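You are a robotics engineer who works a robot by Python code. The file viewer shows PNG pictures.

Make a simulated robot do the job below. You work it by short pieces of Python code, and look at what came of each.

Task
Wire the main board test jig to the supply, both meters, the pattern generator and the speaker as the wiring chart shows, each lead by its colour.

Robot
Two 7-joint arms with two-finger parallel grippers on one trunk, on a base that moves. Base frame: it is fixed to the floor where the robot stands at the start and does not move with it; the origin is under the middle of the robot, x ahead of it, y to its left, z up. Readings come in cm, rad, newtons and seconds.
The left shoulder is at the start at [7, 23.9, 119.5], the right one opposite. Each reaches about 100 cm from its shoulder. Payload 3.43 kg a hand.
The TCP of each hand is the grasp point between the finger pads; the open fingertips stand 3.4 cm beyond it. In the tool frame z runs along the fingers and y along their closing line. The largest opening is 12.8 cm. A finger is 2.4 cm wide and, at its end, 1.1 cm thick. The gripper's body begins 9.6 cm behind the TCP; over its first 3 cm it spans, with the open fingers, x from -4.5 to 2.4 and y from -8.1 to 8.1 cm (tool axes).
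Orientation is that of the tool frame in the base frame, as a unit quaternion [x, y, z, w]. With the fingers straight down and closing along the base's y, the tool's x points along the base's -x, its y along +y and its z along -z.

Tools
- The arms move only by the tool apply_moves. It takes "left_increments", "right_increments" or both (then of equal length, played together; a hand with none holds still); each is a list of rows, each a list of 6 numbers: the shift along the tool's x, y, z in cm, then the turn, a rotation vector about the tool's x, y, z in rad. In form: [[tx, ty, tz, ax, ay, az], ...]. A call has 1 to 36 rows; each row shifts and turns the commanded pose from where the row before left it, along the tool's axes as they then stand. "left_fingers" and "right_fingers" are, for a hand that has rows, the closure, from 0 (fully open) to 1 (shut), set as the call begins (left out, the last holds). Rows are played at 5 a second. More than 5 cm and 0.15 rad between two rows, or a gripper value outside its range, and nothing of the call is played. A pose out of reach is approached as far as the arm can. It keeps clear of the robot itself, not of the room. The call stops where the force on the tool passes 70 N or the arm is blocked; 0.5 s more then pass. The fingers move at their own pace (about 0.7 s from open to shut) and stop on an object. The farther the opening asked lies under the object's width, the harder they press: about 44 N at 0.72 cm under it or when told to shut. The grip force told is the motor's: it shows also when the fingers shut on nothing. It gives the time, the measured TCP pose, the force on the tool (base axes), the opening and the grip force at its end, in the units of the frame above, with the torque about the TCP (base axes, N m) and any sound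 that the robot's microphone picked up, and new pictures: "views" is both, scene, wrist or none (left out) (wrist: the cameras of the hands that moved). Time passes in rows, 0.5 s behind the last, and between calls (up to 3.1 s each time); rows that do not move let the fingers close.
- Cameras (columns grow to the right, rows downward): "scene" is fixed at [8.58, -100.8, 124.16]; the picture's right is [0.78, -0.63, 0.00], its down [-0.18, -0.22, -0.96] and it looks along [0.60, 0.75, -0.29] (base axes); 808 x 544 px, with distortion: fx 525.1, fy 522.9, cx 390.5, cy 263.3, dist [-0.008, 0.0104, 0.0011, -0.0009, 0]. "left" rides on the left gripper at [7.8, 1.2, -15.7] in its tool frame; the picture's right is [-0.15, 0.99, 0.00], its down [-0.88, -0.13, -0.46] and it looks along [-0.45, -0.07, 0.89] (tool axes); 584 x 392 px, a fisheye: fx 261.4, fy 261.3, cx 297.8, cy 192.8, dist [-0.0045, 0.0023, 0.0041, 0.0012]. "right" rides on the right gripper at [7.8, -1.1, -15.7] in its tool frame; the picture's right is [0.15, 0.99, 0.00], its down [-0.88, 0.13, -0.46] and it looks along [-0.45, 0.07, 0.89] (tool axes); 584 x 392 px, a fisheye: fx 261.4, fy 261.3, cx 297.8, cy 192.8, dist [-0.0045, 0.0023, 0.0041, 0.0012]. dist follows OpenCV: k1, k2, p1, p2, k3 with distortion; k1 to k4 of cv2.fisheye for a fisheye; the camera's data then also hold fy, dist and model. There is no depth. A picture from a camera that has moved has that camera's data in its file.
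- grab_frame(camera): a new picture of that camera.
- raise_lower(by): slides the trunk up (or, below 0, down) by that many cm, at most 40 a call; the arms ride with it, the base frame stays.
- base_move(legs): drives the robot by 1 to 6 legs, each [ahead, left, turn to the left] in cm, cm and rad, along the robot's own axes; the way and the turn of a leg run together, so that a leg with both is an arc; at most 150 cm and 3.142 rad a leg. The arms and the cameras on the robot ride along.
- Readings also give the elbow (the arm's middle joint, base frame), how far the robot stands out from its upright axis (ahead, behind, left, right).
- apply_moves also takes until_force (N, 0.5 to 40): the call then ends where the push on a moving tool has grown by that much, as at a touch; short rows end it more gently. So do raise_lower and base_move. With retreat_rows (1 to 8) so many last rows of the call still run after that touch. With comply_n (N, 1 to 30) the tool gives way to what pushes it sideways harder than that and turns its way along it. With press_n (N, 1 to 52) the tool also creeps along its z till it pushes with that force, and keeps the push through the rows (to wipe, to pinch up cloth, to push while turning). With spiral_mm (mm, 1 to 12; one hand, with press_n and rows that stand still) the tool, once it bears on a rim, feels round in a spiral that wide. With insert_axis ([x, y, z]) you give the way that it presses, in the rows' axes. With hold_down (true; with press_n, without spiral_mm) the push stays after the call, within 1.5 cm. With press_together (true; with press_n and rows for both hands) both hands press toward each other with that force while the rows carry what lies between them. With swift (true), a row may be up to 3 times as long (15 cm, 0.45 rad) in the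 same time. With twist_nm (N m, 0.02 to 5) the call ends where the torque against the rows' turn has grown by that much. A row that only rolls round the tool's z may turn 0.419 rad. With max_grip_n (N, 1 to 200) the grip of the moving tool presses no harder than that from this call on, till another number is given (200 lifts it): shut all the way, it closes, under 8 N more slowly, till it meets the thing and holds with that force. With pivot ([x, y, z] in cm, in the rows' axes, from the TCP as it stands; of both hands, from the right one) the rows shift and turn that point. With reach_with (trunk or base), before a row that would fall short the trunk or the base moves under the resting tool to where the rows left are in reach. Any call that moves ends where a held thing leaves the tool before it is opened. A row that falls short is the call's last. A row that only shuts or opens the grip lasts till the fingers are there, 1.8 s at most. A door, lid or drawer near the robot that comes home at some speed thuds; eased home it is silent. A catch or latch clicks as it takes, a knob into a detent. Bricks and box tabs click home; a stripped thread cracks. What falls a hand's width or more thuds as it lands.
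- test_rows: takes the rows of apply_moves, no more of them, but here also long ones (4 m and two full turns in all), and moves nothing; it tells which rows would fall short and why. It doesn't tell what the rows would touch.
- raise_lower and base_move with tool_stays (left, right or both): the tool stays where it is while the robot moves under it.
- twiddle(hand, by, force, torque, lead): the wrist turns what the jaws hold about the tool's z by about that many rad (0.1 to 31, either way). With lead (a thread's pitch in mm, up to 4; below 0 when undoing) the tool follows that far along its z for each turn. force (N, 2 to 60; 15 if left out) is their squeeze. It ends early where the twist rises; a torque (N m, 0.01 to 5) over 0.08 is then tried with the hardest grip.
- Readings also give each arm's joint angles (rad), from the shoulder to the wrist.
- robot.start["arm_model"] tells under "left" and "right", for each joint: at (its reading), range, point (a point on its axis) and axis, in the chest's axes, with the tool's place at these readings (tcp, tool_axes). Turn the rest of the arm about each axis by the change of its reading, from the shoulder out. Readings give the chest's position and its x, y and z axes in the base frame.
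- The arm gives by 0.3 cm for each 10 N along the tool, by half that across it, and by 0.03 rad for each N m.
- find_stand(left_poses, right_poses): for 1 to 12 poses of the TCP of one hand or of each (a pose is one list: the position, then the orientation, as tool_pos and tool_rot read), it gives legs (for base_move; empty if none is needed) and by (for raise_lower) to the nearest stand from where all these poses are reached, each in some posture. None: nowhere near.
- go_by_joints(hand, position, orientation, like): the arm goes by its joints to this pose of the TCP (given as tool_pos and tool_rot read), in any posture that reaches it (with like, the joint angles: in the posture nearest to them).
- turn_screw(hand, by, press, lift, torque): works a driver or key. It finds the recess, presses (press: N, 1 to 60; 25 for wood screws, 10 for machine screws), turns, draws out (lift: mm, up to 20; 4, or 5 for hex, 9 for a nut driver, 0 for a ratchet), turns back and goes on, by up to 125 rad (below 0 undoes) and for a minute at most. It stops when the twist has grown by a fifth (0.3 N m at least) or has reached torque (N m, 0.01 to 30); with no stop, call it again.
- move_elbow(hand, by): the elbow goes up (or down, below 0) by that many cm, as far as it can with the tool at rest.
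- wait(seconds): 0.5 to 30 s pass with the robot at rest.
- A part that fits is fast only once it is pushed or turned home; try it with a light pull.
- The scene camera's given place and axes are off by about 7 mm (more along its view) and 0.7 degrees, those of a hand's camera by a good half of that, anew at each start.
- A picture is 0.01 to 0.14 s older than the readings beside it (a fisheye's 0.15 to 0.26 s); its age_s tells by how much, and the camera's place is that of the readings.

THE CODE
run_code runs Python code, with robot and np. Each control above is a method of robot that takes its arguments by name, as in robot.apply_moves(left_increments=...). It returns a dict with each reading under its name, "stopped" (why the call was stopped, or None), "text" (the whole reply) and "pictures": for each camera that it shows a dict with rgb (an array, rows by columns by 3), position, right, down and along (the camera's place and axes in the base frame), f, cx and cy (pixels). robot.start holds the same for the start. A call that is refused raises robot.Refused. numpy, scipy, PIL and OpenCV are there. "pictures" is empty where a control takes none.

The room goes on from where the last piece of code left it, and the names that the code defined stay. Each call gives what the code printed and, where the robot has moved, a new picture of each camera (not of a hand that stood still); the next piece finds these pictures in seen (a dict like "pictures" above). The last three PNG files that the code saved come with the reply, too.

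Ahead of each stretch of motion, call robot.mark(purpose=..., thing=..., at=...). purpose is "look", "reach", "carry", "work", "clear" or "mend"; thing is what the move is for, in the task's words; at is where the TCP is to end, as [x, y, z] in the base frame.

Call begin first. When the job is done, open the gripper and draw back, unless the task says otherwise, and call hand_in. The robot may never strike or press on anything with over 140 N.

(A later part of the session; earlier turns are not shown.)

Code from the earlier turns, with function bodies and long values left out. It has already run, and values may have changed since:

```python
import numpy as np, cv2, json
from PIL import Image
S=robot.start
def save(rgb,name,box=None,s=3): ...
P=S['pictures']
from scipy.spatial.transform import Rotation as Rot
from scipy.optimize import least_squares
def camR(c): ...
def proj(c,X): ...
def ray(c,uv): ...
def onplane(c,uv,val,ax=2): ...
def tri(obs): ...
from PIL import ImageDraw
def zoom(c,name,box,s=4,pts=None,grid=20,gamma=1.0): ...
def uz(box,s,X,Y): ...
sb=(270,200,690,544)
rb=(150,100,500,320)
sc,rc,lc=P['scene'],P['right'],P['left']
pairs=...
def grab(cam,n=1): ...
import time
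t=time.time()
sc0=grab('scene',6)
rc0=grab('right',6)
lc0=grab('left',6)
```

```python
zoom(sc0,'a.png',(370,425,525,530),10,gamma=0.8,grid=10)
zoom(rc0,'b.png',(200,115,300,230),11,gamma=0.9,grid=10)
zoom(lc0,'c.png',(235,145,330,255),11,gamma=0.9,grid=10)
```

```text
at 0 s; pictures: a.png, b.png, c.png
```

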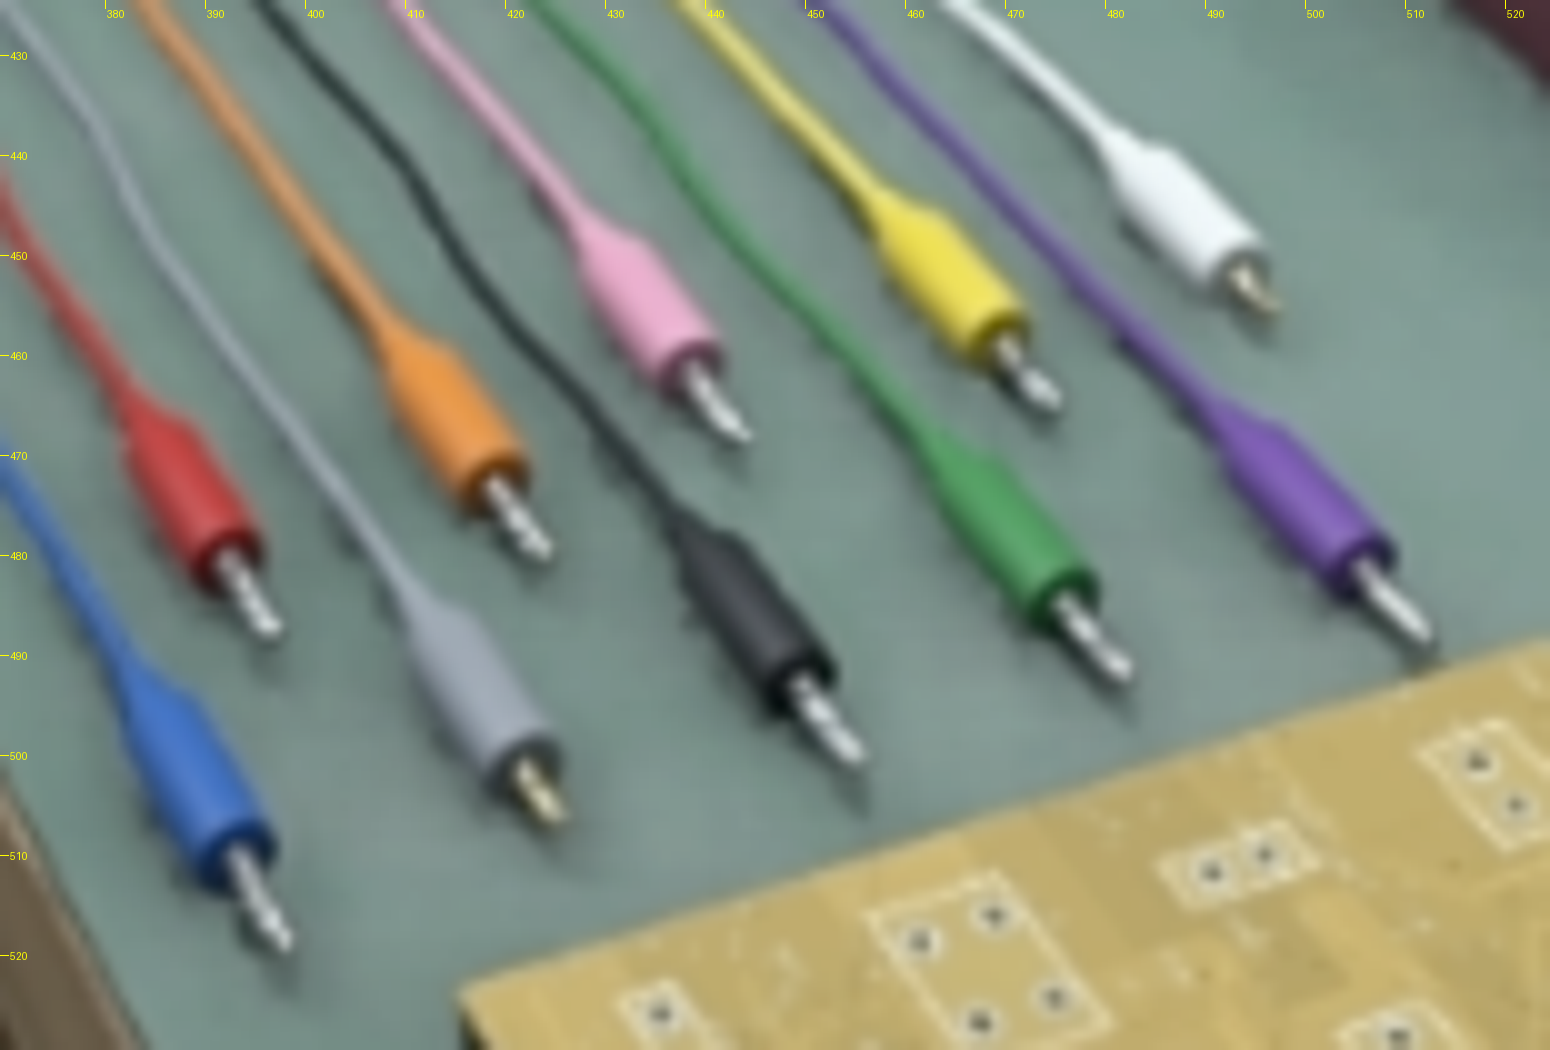

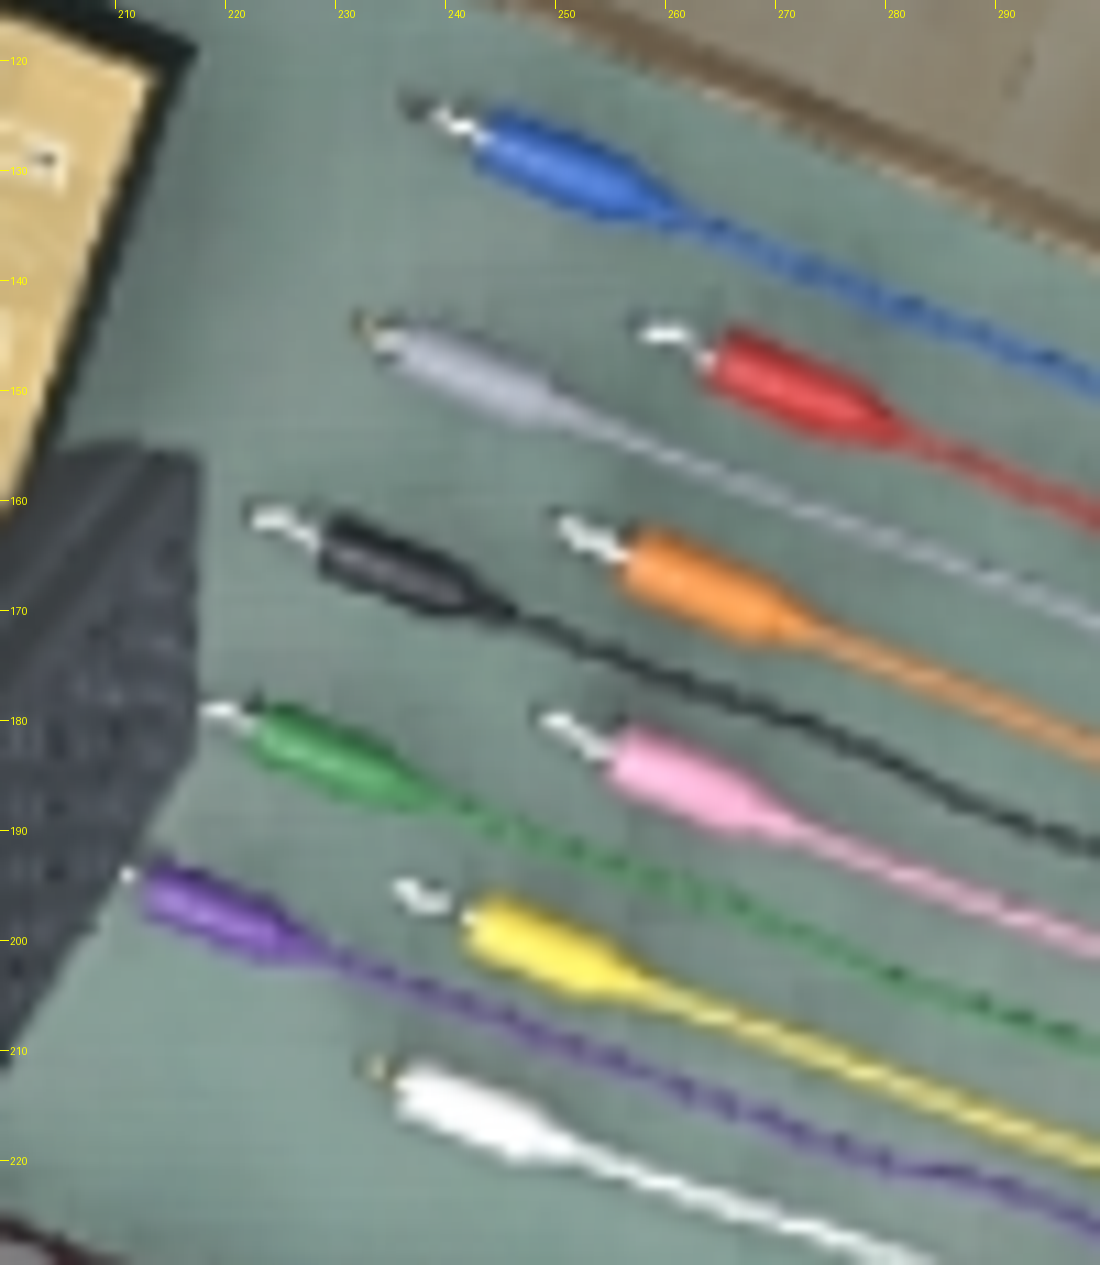

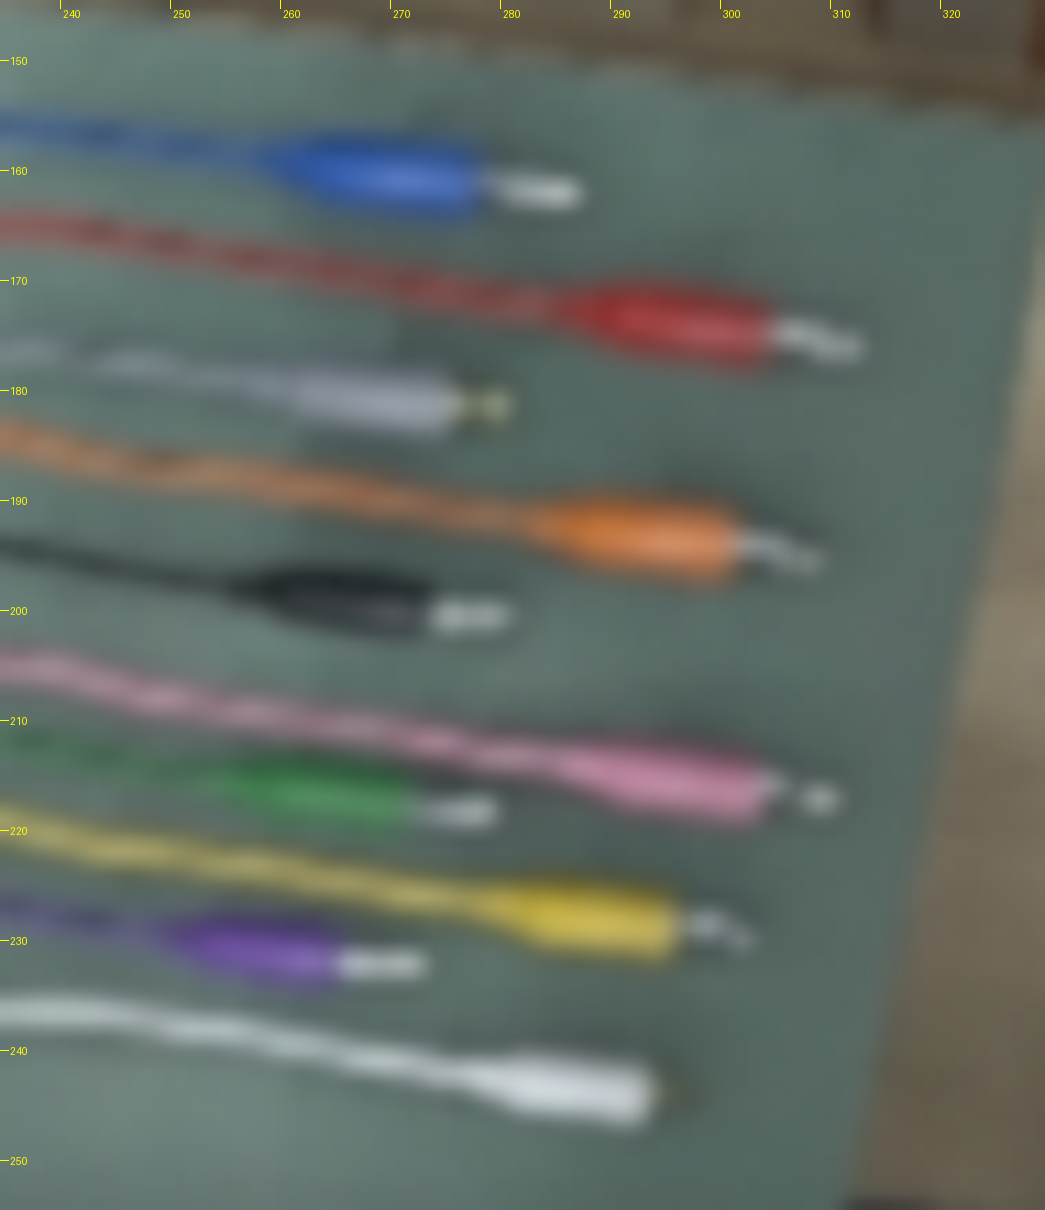

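```python
OBS=[]  # (camname, camdict, pointname, uv, sigma)
def addobs(cn,c,box,s,d,sig=0.4):
    for k,p in d.items(): OBS.append((cn,{a:b for a,b in c.items() if a!='rgb'},k,uz(box,s,*p),sig))
addobs('scene',sc0,(380,215),8,{'19V':(293,997),'GND':(380,1075),'GNDA':(475,1164),'GNDB':(579,1258),'5V':(691,1363),'AUD':(434,972),'VID':(526,1050),'SPK+':(626,1133),'SPK-':(735,1225),'12V':(853,1326),
 'KP':(221,304),'KM':(290,343),'PV':(220,546),'PA':(288,593),'SP':(219,797),'SM':(287,850)},0.25)
addobs('scene',sc0,(470,300),8,{'AV':(316,413),'AC':(455,509),'BV':(292,785),'BC':(426,896)},0.25)
addobs('right',rc0,(165,210),7,{'5V':(894,330),'GNDB':(1035,376),'GNDA':(1170,419),'GND':(1296,459),'19V':(1414,496),'12V':(842,411),'SPK-':(979,457),'SPK+':(1112,498),'VID':(1235,535),'AUD':(1351,568),'BV':(642,337),'BC':(508,287),'AC':(458,474)},0.3)
addobs('left',lc0,(30,120),5,{'5V':(471,587),'12V':(490,654),'19V':(852,663),'AUD':(859,731),'BV':(369,620),'BC':(307,605),'AV':(282,724),'AC':(219,703),'SM':(1009,750)},0.4)
addobs('scene',sc0,(370,425),10,{'blueR':(238,855),'redR':(228,560),'greyR':(523,768),'orangeR':(493,485),'blackR':(800,683),'pinkR':(690,368),'greenR':(1062,598),'yellowR':(1001,342),'purpleR':(1360,568),'whiteR':(1240,272)},0.4)
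addobs('right',rc0,(200,115),11,{'blueR':(482,138),'redR':(712,358),'greyR':(396,346),'orangeR':(624,555),'blackR':(322,543),'pinkR':(612,755),'greenR':(250,725),'yellowR':(470,922),'purpleR':(144,886),'whiteR':(397,1090)},0.4)
addobs('left',lc0,(235,145),11,{'blueL':(480,184),'redL':(773,330),'greyL':(452,404),'orangeL':(739,544),'blackL':(432,612),'pinkL':(765,788),'greenL':(412,803),'yellowL':(676,926),'purpleL':(338,961),'whiteL':(652,1095)},0.4)
addobs('scene',sc0,(270,200),4,{'blueL':(105,556),'redL':(121,517),'orangeL':(188,502),'pinkL':(263,483),'yellowL':(321,483),'whiteL':(385,474)},0.8)
COL=['blue','red','grey','orange','black','pink','green','yellow','purple','white']
JF=['19V','GND','GNDA','GNDB','5V'];JB=['AUD','VID','SPK+','SPK-','12V']
def UV(yaw): return np.array([np.cos(yaw),np.sin(yaw),0]),np.array([-np.sin(yaw),np.cos(yaw),0])
UP=np.array([0,0,1.])
PAR={'scene':(np.zeros(6),[.5,.5,.8,.008,.008,.008]),'right':(np.zeros(6),[.3,.3,.4,.005,.005,.005]),'left':(np.zeros(6),[.3,.3,.4,.005,.005,.005]),
 'jig':([78.8,-23.2,76,-.29,5.3,4.3],[9,9,9,1,1,1]),'met':([73.7,-52,77,-.29,4.7,8.7],[9,9,9,1,1,1]),'stk':([85,-12,77,-.29,4.7,7.5],[9,9,9,1,1,1]),
 'off':(np.zeros(9),[.1]*9),'pz':([73],[3])}
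for i,c in enumerate(COL):
    PAR[c+'R']=([50,-55],[50,50]);PAR[c+'L']=([70,0],[50,50])
def fixcam(c,e):
    c=dict(c);R=camR(c);c['position']=c['position']+e[:3]@R
    R2=Rot.from_rotvec(e[3:]).as_matrix().T@R;c['right'],c['down'],c['along']=R2;return c
def points(p):
    X={}
    j=p['jig'];U,V=UV(j[3])
    for i in range(5):
        X[JF[i]]=j[:3]-V*j[4]*i;X[JB[i]]=j[:3]-V*j[4]*i+U*j[5]
    m=p['met'];U,V=UV(m[3]);o=p['off']
    X['BV']=m[:3];X['BC']=m[:3]-V*m[4];X['AV']=m[:3]+UP*m[5]+U*o[0]+V*o[1];X['AC']=X['AV']-V*m[4]
    m=p['stk'];U,V=UV(m[3])
    X['SP']=m[:3];X['PV']=m[:3]+UP*m[5]+o[3:6];X['KP']=m[:3]+2*UP*m[5]+o[6:9]
    X['SM']=X['SP']-V*m[4];X['PA']=X['PV']-V*m[4];X['KM']=X['KP']-V*m[4]
    for k in p:
        if k[:-1] in COL: X[k]=np.r_[p[k],p['pz']]
        if k.startswith('f_'): X[k]=p[k]
    return X
EXTRA=[]
def BA(verbose=True):
    global SOL,PT
    keys=list(PAR);n=[len(PAR[k][0]) for k in keys];x0=np.concatenate([PAR[k][0] for k in keys]).astype(float);sg=np.concatenate([PAR[k][1] for k in keys])
    def un(x): return dict(zip(keys,np.split(x,np.cumsum(n)[:-1])))
    def res(x):
        p=un(x);X=points(p);r=[(x-x0)/sg]
        for cn,c,k,uv,s in OBS: r.append((proj(fixcam(c,p[cn]),X[k])[0]-uv)/s)
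        r.append([(p['stk'][3]-p['jig'][3])/.03,(p['stk'][4]-p['met'][4])/.2,(p['met'][3]-p['jig'][3])/.03])
        for f in EXTRA: r.append(np.atleast_1d(f(p,X)))
        return np.concatenate(r)
    xs=np.concatenate([SOL[k] if 'SOL' in globals() and k in SOL else PAR[k][0] for k in keys]).astype(float)
    s=least_squares(res,xs,loss='soft_l1',f_scale=2.,x_scale=np.minimum(sg,1));SOL=un(s.x);PT=points(SOL)
    sd=un(np.sqrt(np.diag(np.linalg.inv(s.jac.T@s.jac))))
    if verbose:
        for k in ['scene','right','left','jig','met','stk','off','pz']: print(k,np.array2string(SOL[k],precision=3),np.array2string(sd[k],precision=3))
        e=np.array([proj(fixcam(c,SOL[cn]),PT[k])[0]-uv for cn,c,k,uv,s in OBS]);print('rms',e.std(),[(OBS[i][0],OBS[i][2],e[i].round(1)) for i in range(len(e)) if abs(e[i]).max()>2.5*OBS[i][4]])
BA()
YAW=SOL['jig'][3];U,V=UV(YAW);B=np.array([U,V,UP])
for k,x in PT.items(): print(k,x,B@x)
```

```text
scene [ 0.345 -0.501  0.54   0.    -0.003  0.004] [0.348 0.352 0.617 0.002 0.003 0.003]
right [-0.061 -0.418  0.158  0.004  0.002  0.   ] [0.253 0.298 0.294 0.004 0.004 0.003]
left [ 0.101  0.109 -0.067  0.    -0.     0.003] [0.294 0.264 0.307 0.004 0.004 0.003]
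jig [ 77.668 -23.911  76.898  -0.287   5.211   4.216] [0.421 0.272 0.453 0.004 0.038 0.045]
met [ 72.789 -52.042  77.723  -0.281   4.597   8.552] [0.399 0.314 0.452 0.01  0.057 0.088]
stk [ 84.11  -13.337  77.689  -0.274   4.51    7.574] [0.472 0.312 0.455 0.014 0.113 0.085]
off [-0.004  0.027  0.     0.022  0.042  0.171 -0.025 -0.002 -0.068] [0.052 0.052 0.1   0.076 0.083 0.074 0.079 0.084 0.103]
pz [74.532] [0.467]
rms 0.14834547206189708 []
19V [ 77.67 -23.91  76.9 ] [81.26 -0.98 76.9 ]
AUD [ 81.71 -25.1   76.9 ] [85.48 -0.98 76.9 ]
GND [ 76.2  -28.91  76.9 ] [81.26 -6.19 76.9 ]
VID [ 80.24 -30.1   76.9 ] [85.48 -6.19 76.9 ]
GNDA [ 74.72 -33.91  76.9 ] [ 81.26 -11.4   76.9 ]
SPK+ [ 78.77 -35.1   76.9 ] [ 85.48 -11.4   76.9 ]
GNDB [ 73.25 -38.91  76.9 ] [ 81.26 -16.61  76.9 ]
SPK- [ 77.29 -40.1   76.9 ] [ 85.48 -16.61  76.9 ]
5V [ 71.78 -43.91  76.9 ] [ 81.26 -21.82  76.9 ]
12V [ 75.82 -45.1   76.9 ] [ 85.48 -21.82  76.9 ]
BV [ 72.79 -52.04  77.72] [ 84.53 -29.34  77.72]
BC [ 71.52 -56.46  77.72] [ 84.56 -33.94  77.72]
AV [ 72.79 -52.01  86.28] [ 84.53 -29.32  86.28]
AC [ 71.52 -56.43  86.28] [ 84.55 -33.91  86.28]
SP [ 84.11 -13.34  77.69] [84.45 10.98 77.69]
PV [ 84.13 -13.3   85.43] [84.46 11.03 85.43]
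KP [ 84.09 -13.34  92.77] [84.43 10.97 92.77]
SM [ 82.89 -17.68  77.69] [84.51  6.47 77.69]
PA [ 82.91 -17.64  85.43] [84.52  6.52 85.43]
KM [ 82.87 -17.68  92.77] [84.49  6.46 92.77]
blueR [ 44.31 -57.16  74.53] [ 58.66 -42.31  74.53]
blueL [60.39 -2.68 74.53] [58.68 14.5  74.53]
redR [ 47.75 -52.74  74.53] [ 60.71 -37.09  74.53]
redL [63.79  1.79 74.53] [60.68 19.75 74.53]
greyR [ 48.22 -58.35  74.53] [ 62.75 -42.34  74.53]
greyL [64.31 -3.89 74.53] [62.79 14.45 74.53]
orangeR [ 51.64 -53.92  74.53] [ 64.78 -37.13  74.53]
orangeL [67.78  0.65 74.53] [64.83 19.78 74.53]
blackR [ 52.16 -59.53  74.53] [ 66.86 -42.35  74.53]
blackL [68.3  -5.02 74.53] [66.93 14.49 74.53]
pinkR [ 55.61 -53.82  74.53] [ 68.56 -35.9   74.53]
pinkL [72.91  0.39 74.53] [69.82 20.99 74.53]
greenR [ 56.07 -60.7   74.53] [ 70.94 -42.37  74.53]
greenL [72.24 -6.18 74.53] [71.05 14.49 74.53]
yellowR [ 59.57 -56.31  74.53] [ 73.05 -37.17  74.53]
yellowL [75.74 -1.73 74.53] [73.14 19.76 74.53]
purpleR [ 59.78 -62.85  74.53] [ 75.11 -43.39  74.53]
purpleL [75.62 -8.35 74.53] [74.89 13.36 74.53]
whiteR [ 63.56 -57.51  74.53] [ 77.22 -37.2   74.53]
whiteL [79.75 -2.84 74.53] [77.3  19.82 74.53]
at 0 s; pictures: none, as the robot has not moved
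```

```python
def C(cn,c): return fixcam(c,SOL[cn])
def pose(r,h='right'): return np.array(r[h+'_tool_pos'],float),Rot.from_quat(r[h+'_tool_rot']).as_matrix()
p,R=pose(S)
pts=[[x,y,z] for x in(-4.5,2.4) for y in(-8.1,8.1) for z in(-9.6,-12.6)]+[[x,y,3.4] for x in(-1.2,1.2) for y in(-7.5,-6.4,6.4,7.5)]+[[7.8,-1.1,-15.7]]
uv=proj(C('scene',sc0),p+np.array(pts)@R.T)
zoom(sc0,'a.png',(200,40,390,315),6,pts=uv,gamma=0.6,grid=10)
uv2=proj(C('right',rc0),p+np.array(pts[:-1])@R.T)
zoom(rc0,'b.png',(60,130,540,392),3.5,pts=uv2,gamma=0.6)
print(np.c_[pts,uv])
```

```text
[[ -4.5   -8.1   -9.6  386.79 178.94]
 [ -4.5   -8.1  -12.6  386.67 151.  ]
 [ -4.5    8.1   -9.6  310.21 166.56]
 [ -4.5    8.1  -12.6  309.17 143.41]
 [  2.4   -8.1   -9.6  333.35 184.67]
 [  2.4   -8.1  -12.6  332.36 154.59]
 [  2.4    8.1   -9.6  261.8  170.47]
 [  2.4    8.1  -12.6  260.05 145.87]
 [ -1.2   -7.5    3.4  361.08 295.88]
 [ -1.2   -6.4    3.4  355.45 293.31]
 [ -1.2    6.4    3.4  299.6  267.92]
 [ -1.2    7.5    3.4  295.51 266.06]
 [  1.2   -7.5    3.4  343.41 300.63]
 [  1.2   -6.4    3.4  337.88 297.94]
 [  1.2    6.4    3.4  283.32 271.36]
 [  1.2    7.5    3.4  279.33 269.42]
 [  7.8   -1.1  -15.7  248.69 122.12]]
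at 0 s; pictures: a.png, b.png
```

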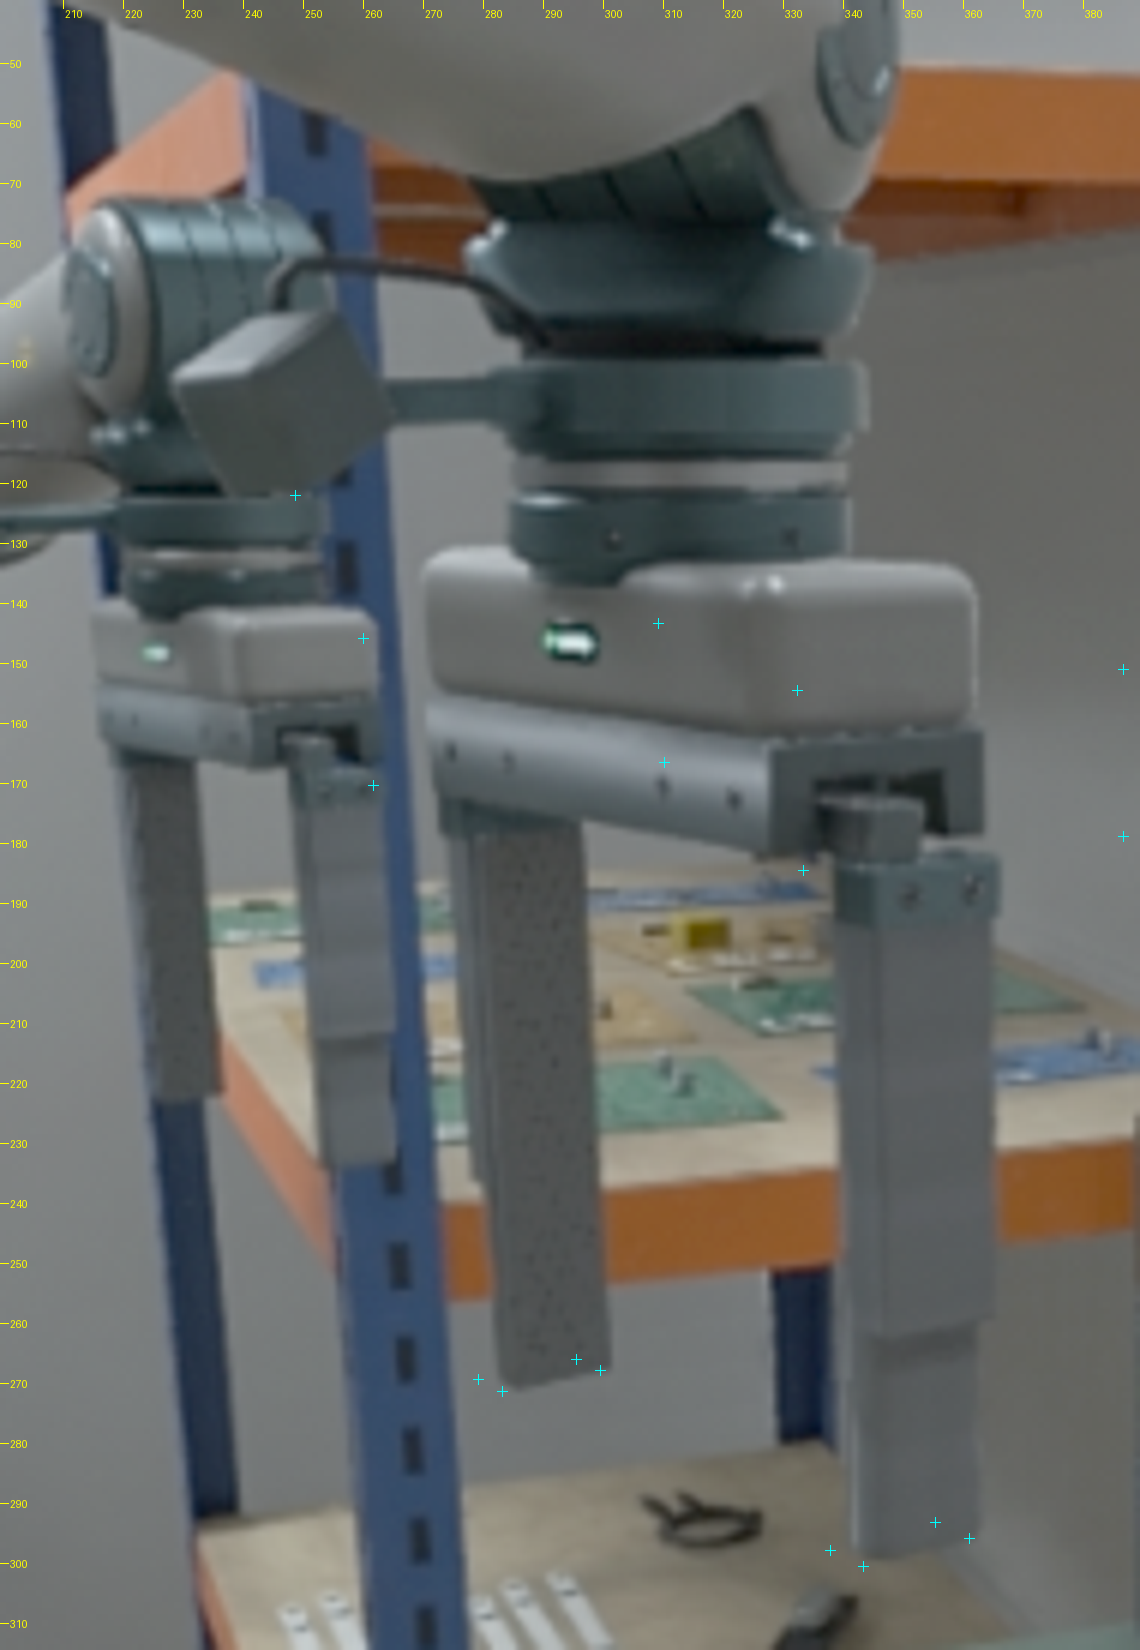

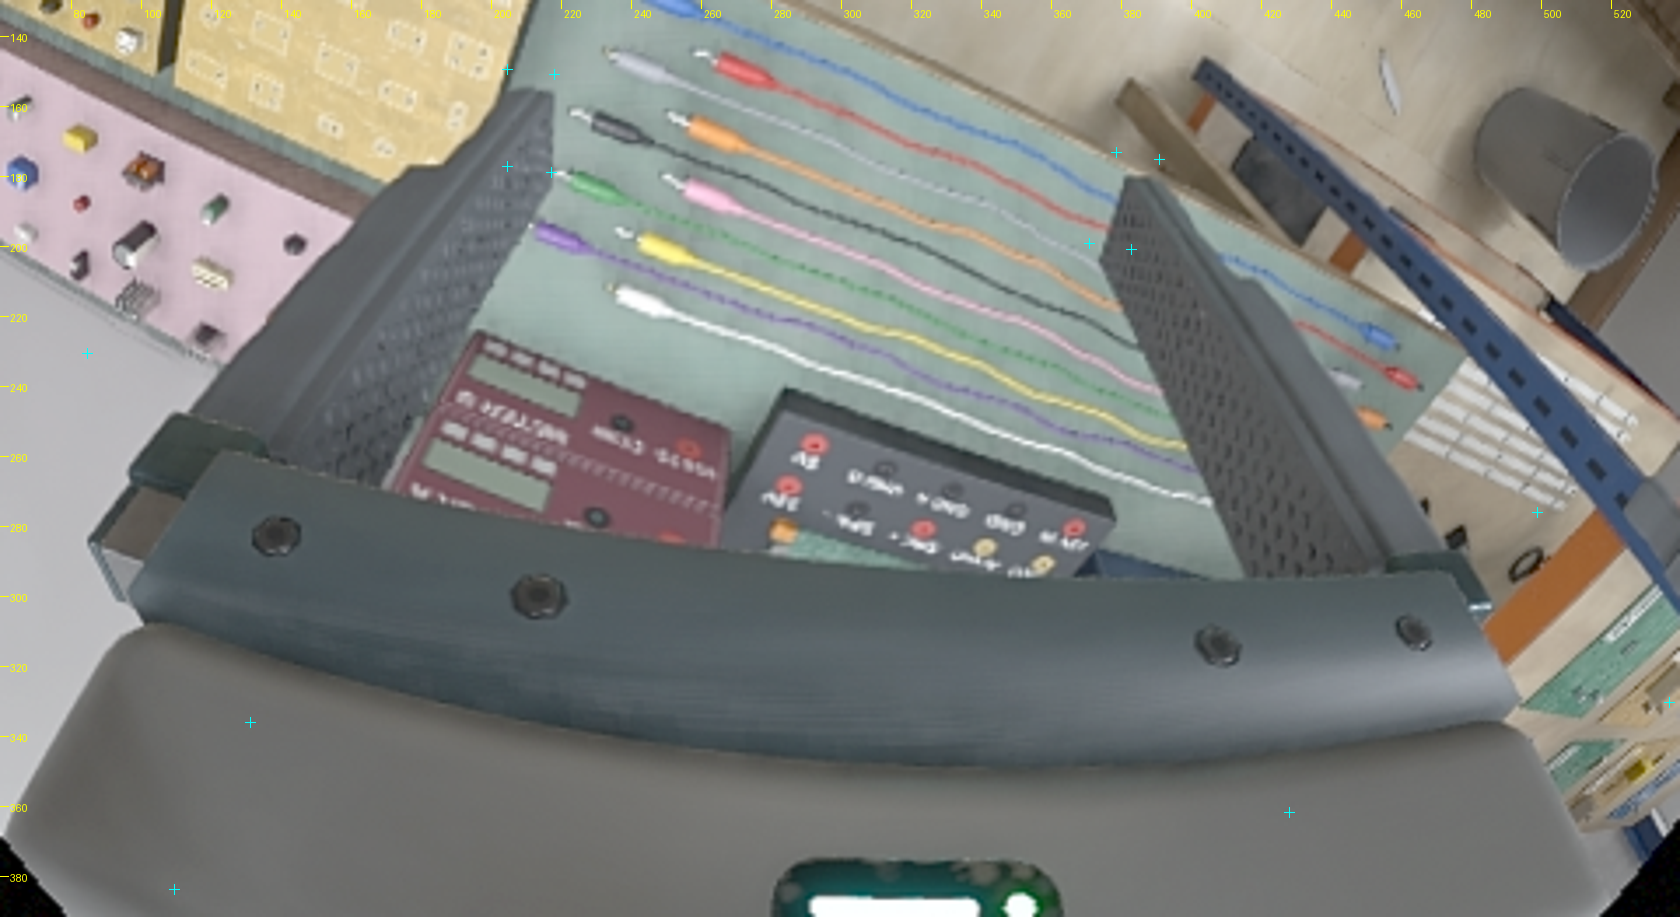

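```python
AM=S['arm_model']
def rv(a,t):
    K=np.array([[0,-a[2],a[1]],[a[2],0,-a[0]],[-a[1],a[0],0]]);return np.eye(3)+np.sin(t)*K+(1-np.cos(t))*K@K
MOD={h:dict(at=np.array(m['at']),rng=np.array(m['range']),pt=np.array(m['point']),ax=np.array(m['axis'])/np.linalg.norm(m['axis'],axis=1)[:,None],tcp=np.array(m['tcp']),R=np.array(m['tool_axes']).T) for h,m in AM.items()}
def fk(h,q,ch):
    m=MOD[h];R=ch[1].copy();t=ch[0].copy();P_=[];A_=[]
    for i in range(7):
        P_.append(R@m['pt'][i]+t);A_.append(R@m['ax'][i])
        Ri=rv(m['ax'][i],q[i]-m['at'][i]);ti=m['pt'][i]-Ri@m['pt'][i]
        t=R@ti+t;R=R@Ri
    return R@m['tcp']+t,R@m['R'],np.array(P_),np.array(A_)
def chest(r): return np.array(r['chest position'],float),np.array(r['chest axes'],float).T
CH=chest(S)
print(fk('right',S['right_joint angles'],CH)[:3])
def ik(h,p,R,q0,ch,it=60,w=0.15):
    m=MOD[h];q=np.array(q0,float);lo,hi=m['rng'].T;mid=(lo+hi)/2;half=(hi-lo)/2
    for i in range(it):
        pp,RR,P_,A_=fk(h,q,ch)
        e=np.r_[(p-pp)/30,Rot.from_matrix(R@RR.T).as_rotvec()]
        J=np.r_[np.cross(A_,pp-P_).T/30,A_.T]
        Ji=J.T@np.linalg.inv(J@J.T+1e-4*np.eye(6))
        s=(q-mid)/half
        dq=Ji@e+(np.eye(7)-Ji@J)@(-w*s**5/half*(i<it-5))
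        dq*=min(1,.3/(abs(dq).max()+1e-9));q=np.clip(q+dq,lo,hi)
    pp,RR,P_,A_=fk(h,q,ch)
    return q,np.linalg.norm(p-pp)+30*Rot.from_matrix(R@RR.T).magnitude(),np.minimum(q-lo,hi-q).min(),P_
TH=np.radians(58)
def toolR(a,n,th=None):
    # a: plug axis (towards the pin); n: the side of the plug that the hand is on
    th=TH if th is None else th
    z=a*np.sin(th)-n*np.cos(th);x=a*np.cos(th)+n*np.sin(th);return np.array([x,np.cross(z,x),z]).T
def sols(h,p,R,ch,n=25,seed=0):
    rg=np.random.default_rng(seed);m=MOD[h];out=[]
    for i in range(n):
        q0=m['rng'][:,0]+(m['rng'][:,1]-m['rng'][:,0])*rg.uniform(.15,.85,7)
        q,e,mg,P_=ik(h,p,R,q0,ch,it=80)
        if e<.3 and not any(abs(q-o[0]).max()<.5 for o in out): out.append((q,mg,P_[3]))
    return sorted(out,key=lambda o:-o[1])
def kp(kind,X):
    a,n={'L':(V,UP),'R':(-V,UP),'I':(U,UP),'J':(-UP,-U),'JR':(-UP,-V),'JL':(-UP,V)}[kind];R=toolR(a,n)
    return X-a*1.8-.5*n+R@np.array([1.2,0,-3.4]),R
ch2=(CH[0]+[0,0,-10],CH[1])
for kind,k in [('L','whiteL'),('L','blueL'),('R','whiteR'),('R','blueR'),('I','SP'),('I','BC'),('J','AUD'),('J','5V'),('JR','AUD'),('JL','5V')]:
    print(kind,k)
    for o in sols('right',*kp(kind,PT[k]),ch2,n=12)[:4]: print('   ',o[0],round(o[1],2),o[2])
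```

```text
(array([ 40.07, -47.16, 107.7 ]), array([[-1.,  0.,  0.],
       [ 0.,  1.,  0.],
       [-0.,  0., -1.]]), array([[  6.94, -16.28, 119.54],
       [  6.94, -23.9 , 119.55],
       [  7.13, -35.95, 124.03],
       [ 10.79, -63.91, 134.73],
       [ 21.42, -60.2 , 134.37],
       [ 39.98, -47.18, 131.3 ],
       [ 40.  , -47.17, 125.8 ]]))
L whiteL
    [ 1.15  0.49 -1.31  1.08 -1.03  0.8  -1.14] 0.89 [ 43.22 -41.22  94.42]
    [ 0.83  0.21 -0.36  1.08 -1.85  1.31 -1.07] 0.61 [ 40.17 -31.73  83.47]
    [ 1.52  0.44 -2.14  1.08  0.04  0.59 -1.72] 0.43 [ 46.77 -39.56 105.84]
    [ 1.6  -0.32  2.35  1.08  2.06  1.46 -2.27] 0.08 [ 48.4  -12.71 108.49]
L blueL
    [ 1.24  0.83 -1.67  1.88 -1.44  0.34 -0.53] 0.63 [ 36.42 -53.28  98.91]
    [ 0.43  0.4  -0.37  1.88 -1.9   1.31 -0.66] 0.63 [ 26.45 -39.5   74.6 ]
    [ 1.54  0.76 -2.12  1.88 -0.59  0.09 -1.24] 0.45 [ 39.98 -51.23 106.94]
R whiteR
    [ 0.76  0.05  0.23  1.18 -1.18 -1.79 -1.86] 0.22 [ 38.59 -26.83  80.65]
    [ 0.91 -0.22  0.8   1.18 -1.69 -1.4  -1.91] 0.18 [ 41.73 -16.9   85.35]
    [ 1.42  0.65 -1.9   1.18  0.96 -1.92 -0.72] 0.08 [ 42.37 -47.35 103.24]
    [ 1.23 -0.36  1.51  1.18 -2.32 -1.01 -1.72] 0.05 [ 45.96 -12.01  96.09]
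R blueR
    [ 0.41 -0.15  0.44  1.93 -1.32 -1.68 -2.26] 0.25 [ 26.57 -19.01  71.65]
    [ 1.66  0.9  -2.31  1.93  1.18 -1.93 -0.18] 0.08 [ 35.58 -55.92 109.98]
I SP
    [ 1.41  0.36 -1.8   1.56  0.38 -1.39 -1.35] 0.62 [ 47.53 -35.94 102.32]
    [ 0.76  0.15 -0.73  1.56 -0.22 -1.46 -2.2 ] 0.55 [ 38.11 -28.17  80.3 ]
    [ 1.09  0.35 -1.29  1.56  0.12 -1.48 -1.73] 0.52 [ 43.91 -35.65  91.09]
    [ 0.6  -0.13 -0.32  1.56  2.66  1.32  0.56] 0.21 [ 33.4  -17.42  76.33]
I BC
    [ 1.38  1.3  -1.81  1.85  0.23 -0.79 -1.55] 0.66 [ 21.1 -64.3 106. ]
    [ 0.86  1.29 -1.18  1.85  0.29 -0.84 -1.78] 0.66 [ 19.06 -64.19 100.85]
    [ 0.32  1.07 -0.37  1.85  0.37 -0.96 -2.22] 0.66 [ 16.66 -60.93  90.05]
    [-1.04  2.17  0.22  1.85 -0.04 -0.74 -0.77] 0.11 [ 29.92 -58.87 119.3 ]
J AUD
    [ 1.56  0.58 -1.79  1.48  1.02 -1.18  1.36] 0.78 [ 44.56 -44.6  108.43]
    [ 1.46  0.59 -1.63  1.48 -2.19  1.26 -1.84] 0.67 [ 44.14 -44.97 105.38]
    [ 0.9   0.31 -0.55  1.48  0.31 -1.71  0.72] 0.3 [ 40.91 -35.39  85.9 ]
    [ 0.79 -0.12  0.08  1.48 -0.29 -1.71  0.15] 0.28 [ 39.55 -18.95  82.03]
J 5V
    [ 1.46  1.05 -1.65  1.78  0.96 -1.15  1.18] 0.73 [ 30.77 -59.53 106.68]
    [ 1.2   1.04 -1.28  1.78 -2.24  1.28 -2.07] 0.62 [ 29.96 -59.26 101.48]
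    [ 0.76  0.85 -0.59  1.78  0.69 -1.57  0.79] 0.44 [ 29.4  -54.82  89.92]
    [ 0.72 -0.04  0.49  1.78 -0.26 -1.84 -0.32] 0.17 [ 37.32 -23.63  79.17]
JR AUD
    [ 1.57  0.56 -1.9   0.83 -0.8   1.09  1.9 ] 0.66 [ 44.87 -44.03 108.41]
    [ 1.14  0.43 -0.6   0.83  1.25 -1.57 -1.13] 0.43 [ 44.15 -40.24  95.62]
    [ 1.14  0.43 -0.57  0.83 -1.91  1.58  2.01] 0.42 [ 44.17 -40.01  95.41]
    [ 1.62 -0.11  2.04  0.83 -1.41 -1.5  -2.04] 0.29 [ 49.85 -22.11 109.97]
JL 5V
    [ 1.61  0.51 -1.95  1.04 -1.74  1.68 -0.76] 0.32 [ 45.83 -42.13 109.91]
    [ 1.07 -0.18  0.59  1.04  1.93  1.8  -1.88] 0.21 [ 45.57 -18.15  91.66]
    [ 1.07 -0.17  0.57  1.04 -1.19 -1.82  1.27] 0.19 [ 45.51 -18.54  91.42]
    [ 1.67 -0.32  2.09  1.04  0.62  1.08 -1.66] 0.09 [ 48.5  -13.31 111.95]
at 0 s; pictures: none, as the robot has not moved
```

```python
seeds={'L':[1.15,.49,-1.31,1.08,-1.03,.8,-1.14],'R':[1.42,.65,-1.9,1.18,.96,-1.8,-.72],'I':[1.4,.6,-1.8,1.6,.3,-1.2,-1.4],'J':[1.5,.7,-1.7,1.5,1,-1.2,1.3],'JR':[1.14,.43,-1.2,.83,1.25,-1.57,-1.13]}
for dU,dV,dz in [(0,0,0),(0,0,10),(0,10,0),(8,10,0),(8,10,10),(8,18,5)]:
    ch=(CH[0]+dU*U+dV*V+dz*UP,CH[1]);print(dU,dV,dz)
    for kind,k in [('L','whiteL'),('L','blueL'),('R','whiteR'),('R','redR'),('R','blueR'),('I','SP'),('J','AUD')]:
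        q,e,mg,P_=ik('right',*kp(kind,PT[k]),seeds[kind],ch,it=80,w=.05);print('   ',k,q,round(e,2),round(mg,2),P_[3])
def mkrows(p0,R0,way):
    rows=[]
    for p,R in way:
        rows.append([float(v) for v in np.r_[R0.T@(p-p0),Rot.from_matrix(R0.T@R).as_rotvec()]]);p0,R0=p,R
    return rows
p,R=pose(S)
p1,R1=kp('R',PT['whiteR'])
print(robot.test_rows(right_increments=mkrows(p,R,[(p1+UP*10,R1),(p1,R1)])))
p1,R1=kp('L',PT['whiteL'])
print(robot.test_rows(right_increments=mkrows(p,R,[(p1+UP*10,R1),(p1,R1)])))
```

```text
0 0 0
    whiteL [ 1.02  0.38 -1.23  0.84 -0.99  0.83 -1.4 ] 0.0 0.78 [ 42.46 -36.79  99.11]
    blueL [ 0.96  0.76 -1.52  1.71 -1.36  0.36 -0.82] 0.0 0.81 [ 34.29 -51.11 100.65]
    whiteR [ 1.27  0.55 -1.93  0.96  0.95 -1.76 -0.7 ] 0.0 0.25 [ 43.12 -43.5  107.21]
    redR [ 1.35  0.74 -2.12  1.67  1.09 -1.9  -0.18] 0.0 0.1 [ 39.18 -50.88 110.73]
    blueR [ 1.33  0.87 -2.1   1.75  1.   -1.91 -0.2 ] 0.0 0.1 [ 35.3  -54.95 110.75]
    SP [ 1.2   0.32 -1.73  1.4   0.19 -1.3  -1.36] 0.0 0.7 [ 45.59 -34.34 103.99]
    AUD [ 1.32  0.55 -1.66  1.38  0.84 -1.13  1.34] 0.0 0.87 [ 43.95 -43.46 109.91]
0 0 10
    whiteL [ 1.01  0.03 -1.    0.03 -0.95  1.09 -1.94] 1.47 0.0 [ 44.28 -22.58 108.35]
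    blueL [ 0.74  0.65 -1.37  1.46 -1.18  0.42 -1.21] 0.0 1.05 [ 31.69 -47.35 103.42]
    whiteR [ 1.06  0.35 -1.83  0.49  0.85 -1.56 -0.82] 0.0 0.45 [ 42.61 -35.55 108.64]
    redR [ 1.13  0.66 -2.02  1.42  0.97 -1.81 -0.23] 0.0 0.2 [ 38.49 -47.84 112.91]
    blueR [ 1.1   0.78 -2.01  1.51  0.9  -1.79 -0.23] 0.0 0.22 [ 35.37 -51.8  113.47]
    SP [ 1.05  0.24 -1.73  1.16  0.06 -1.15 -1.29] 0.0 0.64 [ 43.44 -30.9  108.01]
    AUD [ 1.18  0.48 -1.67  1.2   0.74 -0.99  1.36] 0.0 0.88 [ 43.41 -40.61 114.18]
0 10 0
    whiteL [ 0.97  0.56 -1.2   0.96 -0.95  0.89 -1.45] 0.0 0.93 [ 41.77 -34.5   99.22]
    blueL [ 0.81  0.95 -1.35  1.75 -1.14  0.47 -1.13] 0.0 0.76 [ 30.31 -47.25 101.16]
    whiteR [ 1.25  0.7  -1.9   0.98  0.87 -1.67 -0.78] 0.0 0.34 [ 42.37 -39.6  107.6 ]
    redR [ 1.29  0.96 -2.04  1.69  0.91 -1.87 -0.34] 0.0 0.14 [ 35.43 -47.6  110.71]
    blueR [ 1.25  1.08 -2.01  1.74  0.83 -1.84 -0.38] 0.0 0.17 [ 31.08 -50.61 111.01]
    SP [ 1.19  0.54 -1.74  1.59  0.15 -1.27 -1.35] 0.0 0.73 [ 45.17 -33.71 104.88]
    AUD [ 1.31  0.75 -1.66  1.49  0.84 -1.07  1.27] 0.0 0.91 [ 42.15 -41.09 110.63]
8 10 0
    whiteL [ 0.91  0.72 -1.27  1.36 -1.04  0.68 -1.26] 0.0 1.12 [ 45.06 -42.36  99.11]
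    blueL [ 0.85  1.02 -1.53  1.98 -1.44  0.28 -0.84] 0.0 0.53 [ 36.34 -51.43 103.02]
    whiteR [ 1.29  0.85 -1.98  1.38  0.9  -1.78 -0.55] 0.0 0.23 [ 46.36 -46.78 109.72]
    redR [ 1.27  1.03 -2.09  1.93  0.91 -1.93 -0.15] 0.0 0.08 [ 40.46 -51.75 110.73]
    blueR [ 1.2   1.16 -2.04  1.96  0.8  -1.91 -0.22] 0.0 0.1 [ 35.37 -54.68 111.07]
    SP [ 1.16  0.57 -1.77  1.83  0.09 -1.48 -1.27] 0.0 0.52 [ 51.77 -37.03 103.79]
    AUD [ 1.3   0.84 -1.69  1.78  0.74 -1.19  1.47] 0.0 0.73 [ 47.28 -46.19 110.73]
8 10 10
    whiteL [ 0.77  0.58 -1.18  1.08 -0.96  0.74 -1.54] 0.0 0.98 [ 44.48 -37.44 103.49]
    blueL [ 0.58  0.9  -1.35  1.74 -1.18  0.33 -1.29] 0.0 0.78 [ 34.11 -48.11 105.61]
    whiteR [ 1.08  0.72 -1.91  1.1   0.84 -1.63 -0.56] 0.0 0.37 [ 47.07 -42.57 112.47]
    redR [ 1.05  0.91 -2.02  1.68  0.83 -1.8  -0.15] 0.0 0.21 [ 41.42 -48.67 114.05]
    blueR [ 0.99  1.02 -2.    1.72  0.75 -1.76 -0.18] 0.0 0.25 [ 37.51 -51.6  114.88]
    SP [ 1.    0.51 -1.78  1.61 -0.05 -1.35 -1.21] 0.0 0.66 [ 49.88 -34.52 107.86]
    AUD [ 1.13  0.77 -1.7   1.62  0.6  -1.06  1.51] 0.0 0.87 [ 47.25 -43.96 115.17]
8 18 5
    whiteL [ 0.78  0.77 -1.17  1.25 -0.92  0.78 -1.5 ] 0.0 1.18 [ 43.56 -36.71 102.13]
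    blueL [ 0.54  1.1  -1.26  1.85 -1.    0.41 -1.44] 0.0 0.66 [ 31.89 -45.66 105.97]
    whiteR [ 1.14  0.9  -1.9   1.21  0.8  -1.61 -0.64] 0.0 0.39 [ 45.61 -40.6  111.55]
    redR [ 1.09  1.13 -1.99  1.78  0.74 -1.78 -0.28] 0.0 0.22 [ 37.77 -46.28 113.55]
    blueR [ 1.03  1.23 -1.96  1.79  0.67 -1.71 -0.32] 0.0 0.29 [ 33.74 -48.27 114.66]
    SP [ 1.05  0.72 -1.78  1.83 -0.04 -1.35 -1.24] 0.0 0.66 [ 49.23 -34.7  107.02]
    AUD [ 1.19  0.96 -1.69  1.74  0.67 -1.03  1.41] 0.0 0.77 [ 44.79 -42.19 114.18]
{'stopped': None, 'text': 'right hand would fall short: row 1, 2 (row 1: joint 1, 7 at its end (1 is at the shoulder); short by 17.5 cm and 0.855 rad; another posture of the arm reaches the last pose; with reach_with the robot looks for a place from which the rows are in reach)', 'right hand would fall short': 'row 1, 2 (row 1: joint 1, 7 at its end (1 is at the shoulder); short by 17.5 cm and 0.855 rad; another posture of the arm reaches the last pose; with reach_with the robot looks for a place from which the rows are in reach)', 'pictures': {}}
{'stopped': None, 'text': 'right hand would fall short: row 1, 2 (row 1: joint 1, 2 at its end (1 is at the shoulder); short by 19.5 cm and 0.663 rad; another posture of the arm reaches the last pose; with reach_with the robot looks for a place from which the rows are in reach)', 'right hand would fall short': 'row 1, 2 (row 1: joint 1, 2 at its end (1 is at the shoulder); short by 19.5 cm and 0.663 rad; another posture of the arm reaches the last pose; with reach_with the robot looks for a place from which the rows are in reach)', 'pictures': {}}
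at 0 s; pictures: scene
```

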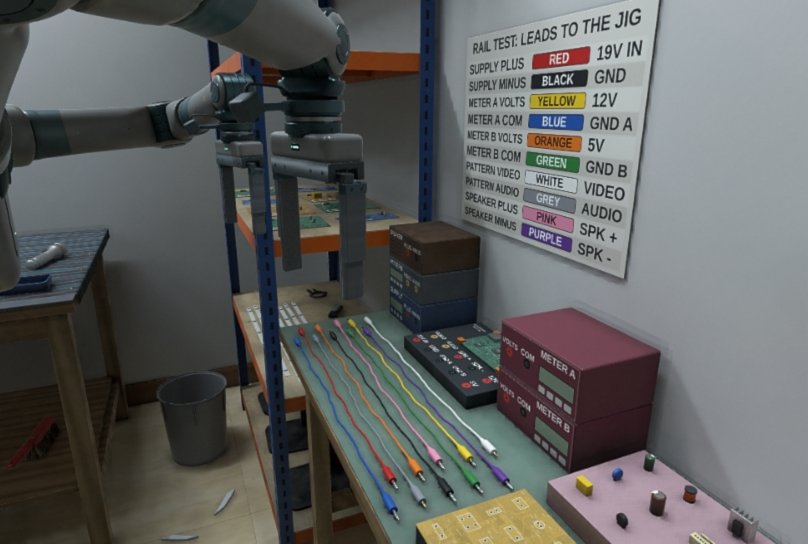

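```python
def W(u,v,z): return u*U+v*V+z*UP
HP=np.array([[x,y,3.4] for x in(-1.2,1.2) for y in(-2.2,2.2)]+[[x,y,z] for x in(-2.6,2.6) for y in(-6.5,0,6.5) for z in(-9.6,-14.5)]+[[-4.5,0,-9.6],[-4.5,0,-12.6]]+[[x,y,z] for x in(5.8,10.3) for y in(-3.2,1.) for z in(-15,-20)]+[[4.3*np.cos(t),4.3*np.sin(t),z] for t in np.arange(0,6.28,.785) for z in(-18,-24,-28)])
ZT=73.9
BOX={'table':([56,-120,0],[104,25,ZT]),'jig':([79,-24.3,0],[102,1.5,76.9]),'met':([84.5,-47,0],[102,-26.8,91.2]),'stk':([84.4,3.9,0],[102,23,96.7]),'wall':([103,-200,0],[200,200,300]),'shelf':([54,25,0],[104,130,200]),'ybox':([56,-100,0],[76,-47,79]),'pbox':([78,-100,0],[104,-48,82])}
def clear(p,R,extra=None,skip=()):
    X=(p+HP@R.T)
    if extra is not None: X=np.r_[X,extra]
    X=X@B.T;o={}
    for k,(lo,hi) in BOX.items():
        if k in skip: continue
        d=np.maximum(np.array(lo)-X,X-np.array(hi));o[k]=np.where(d.max(1)>0,np.linalg.norm(np.maximum(d,0),axis=1),d.max(1)).min()
    k=min(o,key=o.get);return k,round(o[k],1)
def simj(q0,q1,ch,n=11,h='right'):
    q0=np.array(q0);pa=fk(h,q0,ch)[0];pb=fk(h,q1,ch)[0]
    for s in np.linspace(0,1,n):
        p,R,P_,_=fk(h,q0+(q1-q0)*s,ch);d=pb-pa;t=np.clip((p-pa)@d/(d@d),0,1)
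        print(round(s,2),B@p,'z',B@R[:,2],'elb',B@P_[3],'off',round(np.linalg.norm(p-pa-t*d),1),clear(p,R))
p1,R1=kp('L',PT['whiteL']);ph=p1+W(-5,-6,15)
for sd in ([1.02,.38,-1.23,.84,-.99,.83,-1.4],[1.3,.6,-1.6,1.2,-.8,.6,-1.4]):
    q1,e,mg,_=ik('right',ph,R1,sd,CH,w=0);print(q1,e,mg);simj(S['right_joint angles'],q1,CH)
```

```text
[ 1.19  0.72 -1.34  1.46 -1.09  0.73 -0.95] 1.3825792102755084e-14 1.0580661756339116
0.0 [ 51.77 -33.91 107.7 ] z [ 0.  0. -1.] elb [ 28.42 -58.25 134.73] off 0.0 ('ybox', np.float64(27.8))
0.1 [ 53.65 -34.   105.11] z [ 0.02  0.18 -0.98] elb [ 27.53 -60.25 129.71] off 2.8 ('ybox', np.float64(25.2))
0.2 [ 55.85 -33.03 102.27] z [ 0.04  0.35 -0.94] elb [ 27.63 -61.2  124.48] off 5.5 ('ybox', np.float64(23.2))
0.3 [ 58.34 -30.89  99.38] z [ 0.06  0.49 -0.87] elb [ 28.73 -61.1  119.36] off 7.7 ('table', np.float64(21.3))
0.4 [ 61.   -27.5   96.67] z [ 0.07  0.61 -0.79] elb [ 30.76 -59.96 114.66] off 9.3 ('table', np.float64(18.6))
0.5 [ 63.69 -22.93  94.35] z [ 0.07  0.7  -0.71] elb [ 33.58 -57.85 110.68] off 10.1 ('table', np.float64(16.3))
0.6 [ 66.21 -17.32  92.6 ] z [ 0.06  0.77 -0.63] elb [ 36.99 -54.85 107.65] off 9.8 ('table', np.float64(14.8))
0.7 [ 68.41 -10.91  91.49] z [ 0.05  0.82 -0.58] elb [ 40.76 -51.09 105.75] off 8.5 ('met', np.float64(13.7))
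0.8 [70.16 -4.03 91.05] z [ 0.03  0.84 -0.54] elb [ 44.61 -46.71 105.07] off 6.3 ('stk', np.float64(12.9))
0.9 [71.43  2.98 91.2 ] z [ 0.01  0.85 -0.52] elb [ 48.27 -41.86 105.63] off 3.4 ('stk', np.float64(10.4))
1.0 [72.3   9.77 91.85] z [-0.    0.85 -0.53] elb [ 51.48 -36.71 107.38] off 0.0 ('stk', np.float64(6.2))
[ 1.39  0.73 -1.68  1.46 -0.77  0.58 -1.13] 6.081017900807739e-14 0.8815666798817672
0.0 [ 51.77 -33.91 107.7 ] z [ 0.  0. -1.] elb [ 28.42 -58.25 134.73] off 0.0 ('ybox', np.float64(27.8))
0.1 [ 53.1  -33.61 104.81] z [-0.    0.21 -0.98] elb [ 27.34 -60.32 129.69] off 2.7 ('ybox', np.float64(25.1))
0.2 [ 54.94 -32.04 101.83] z [ 0.    0.4  -0.91] elb [ 27.44 -61.28 124.42] off 5.1 ('ybox', np.float64(23.5))
0.3 [ 57.21 -29.2   98.99] z [ 0.01  0.57 -0.82] elb [ 28.7  -61.11 119.33] off 6.9 ('table', np.float64(20.9))
0.4 [ 59.74 -25.14  96.48] z [ 0.01  0.69 -0.72] elb [ 31.04 -59.86 114.81] off 7.9 ('table', np.float64(18.4))
0.5 [ 62.32 -20.03  94.44] z [ 0.01  0.78 -0.62] elb [ 34.25 -57.6  111.21] off 8.1 ('table', np.float64(16.6))
0.6 [ 64.74 -14.11  92.95] z [ 0.    0.84 -0.55] elb [ 38.07 -54.46 108.8 ] off 7.5 ('table', np.float64(15.4))
0.7 [66.88 -7.75 92.  ] z [-0.01  0.87 -0.5 ] elb [ 42.17 -50.62 107.75] off 6.1 ('met', np.float64(14.6))
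0.8 [68.71 -1.37 91.52] z [-0.02  0.88 -0.48] elb [ 46.23 -46.23 108.13] off 4.2 ('stk', np.float64(13.6))
0.9 [70.42  4.6  91.45] z [-0.02  0.87 -0.49] elb [ 49.9  -41.48 109.91] off 2.1 ('stk', np.float64(9.9))
1.0 [72.3   9.77 91.85] z [-0.    0.85 -0.53] elb [ 52.9  -36.55 112.98] off 0.0 ('stk', np.float64(6.2))
at 0 s; pictures: none, as the robot has not moved
```

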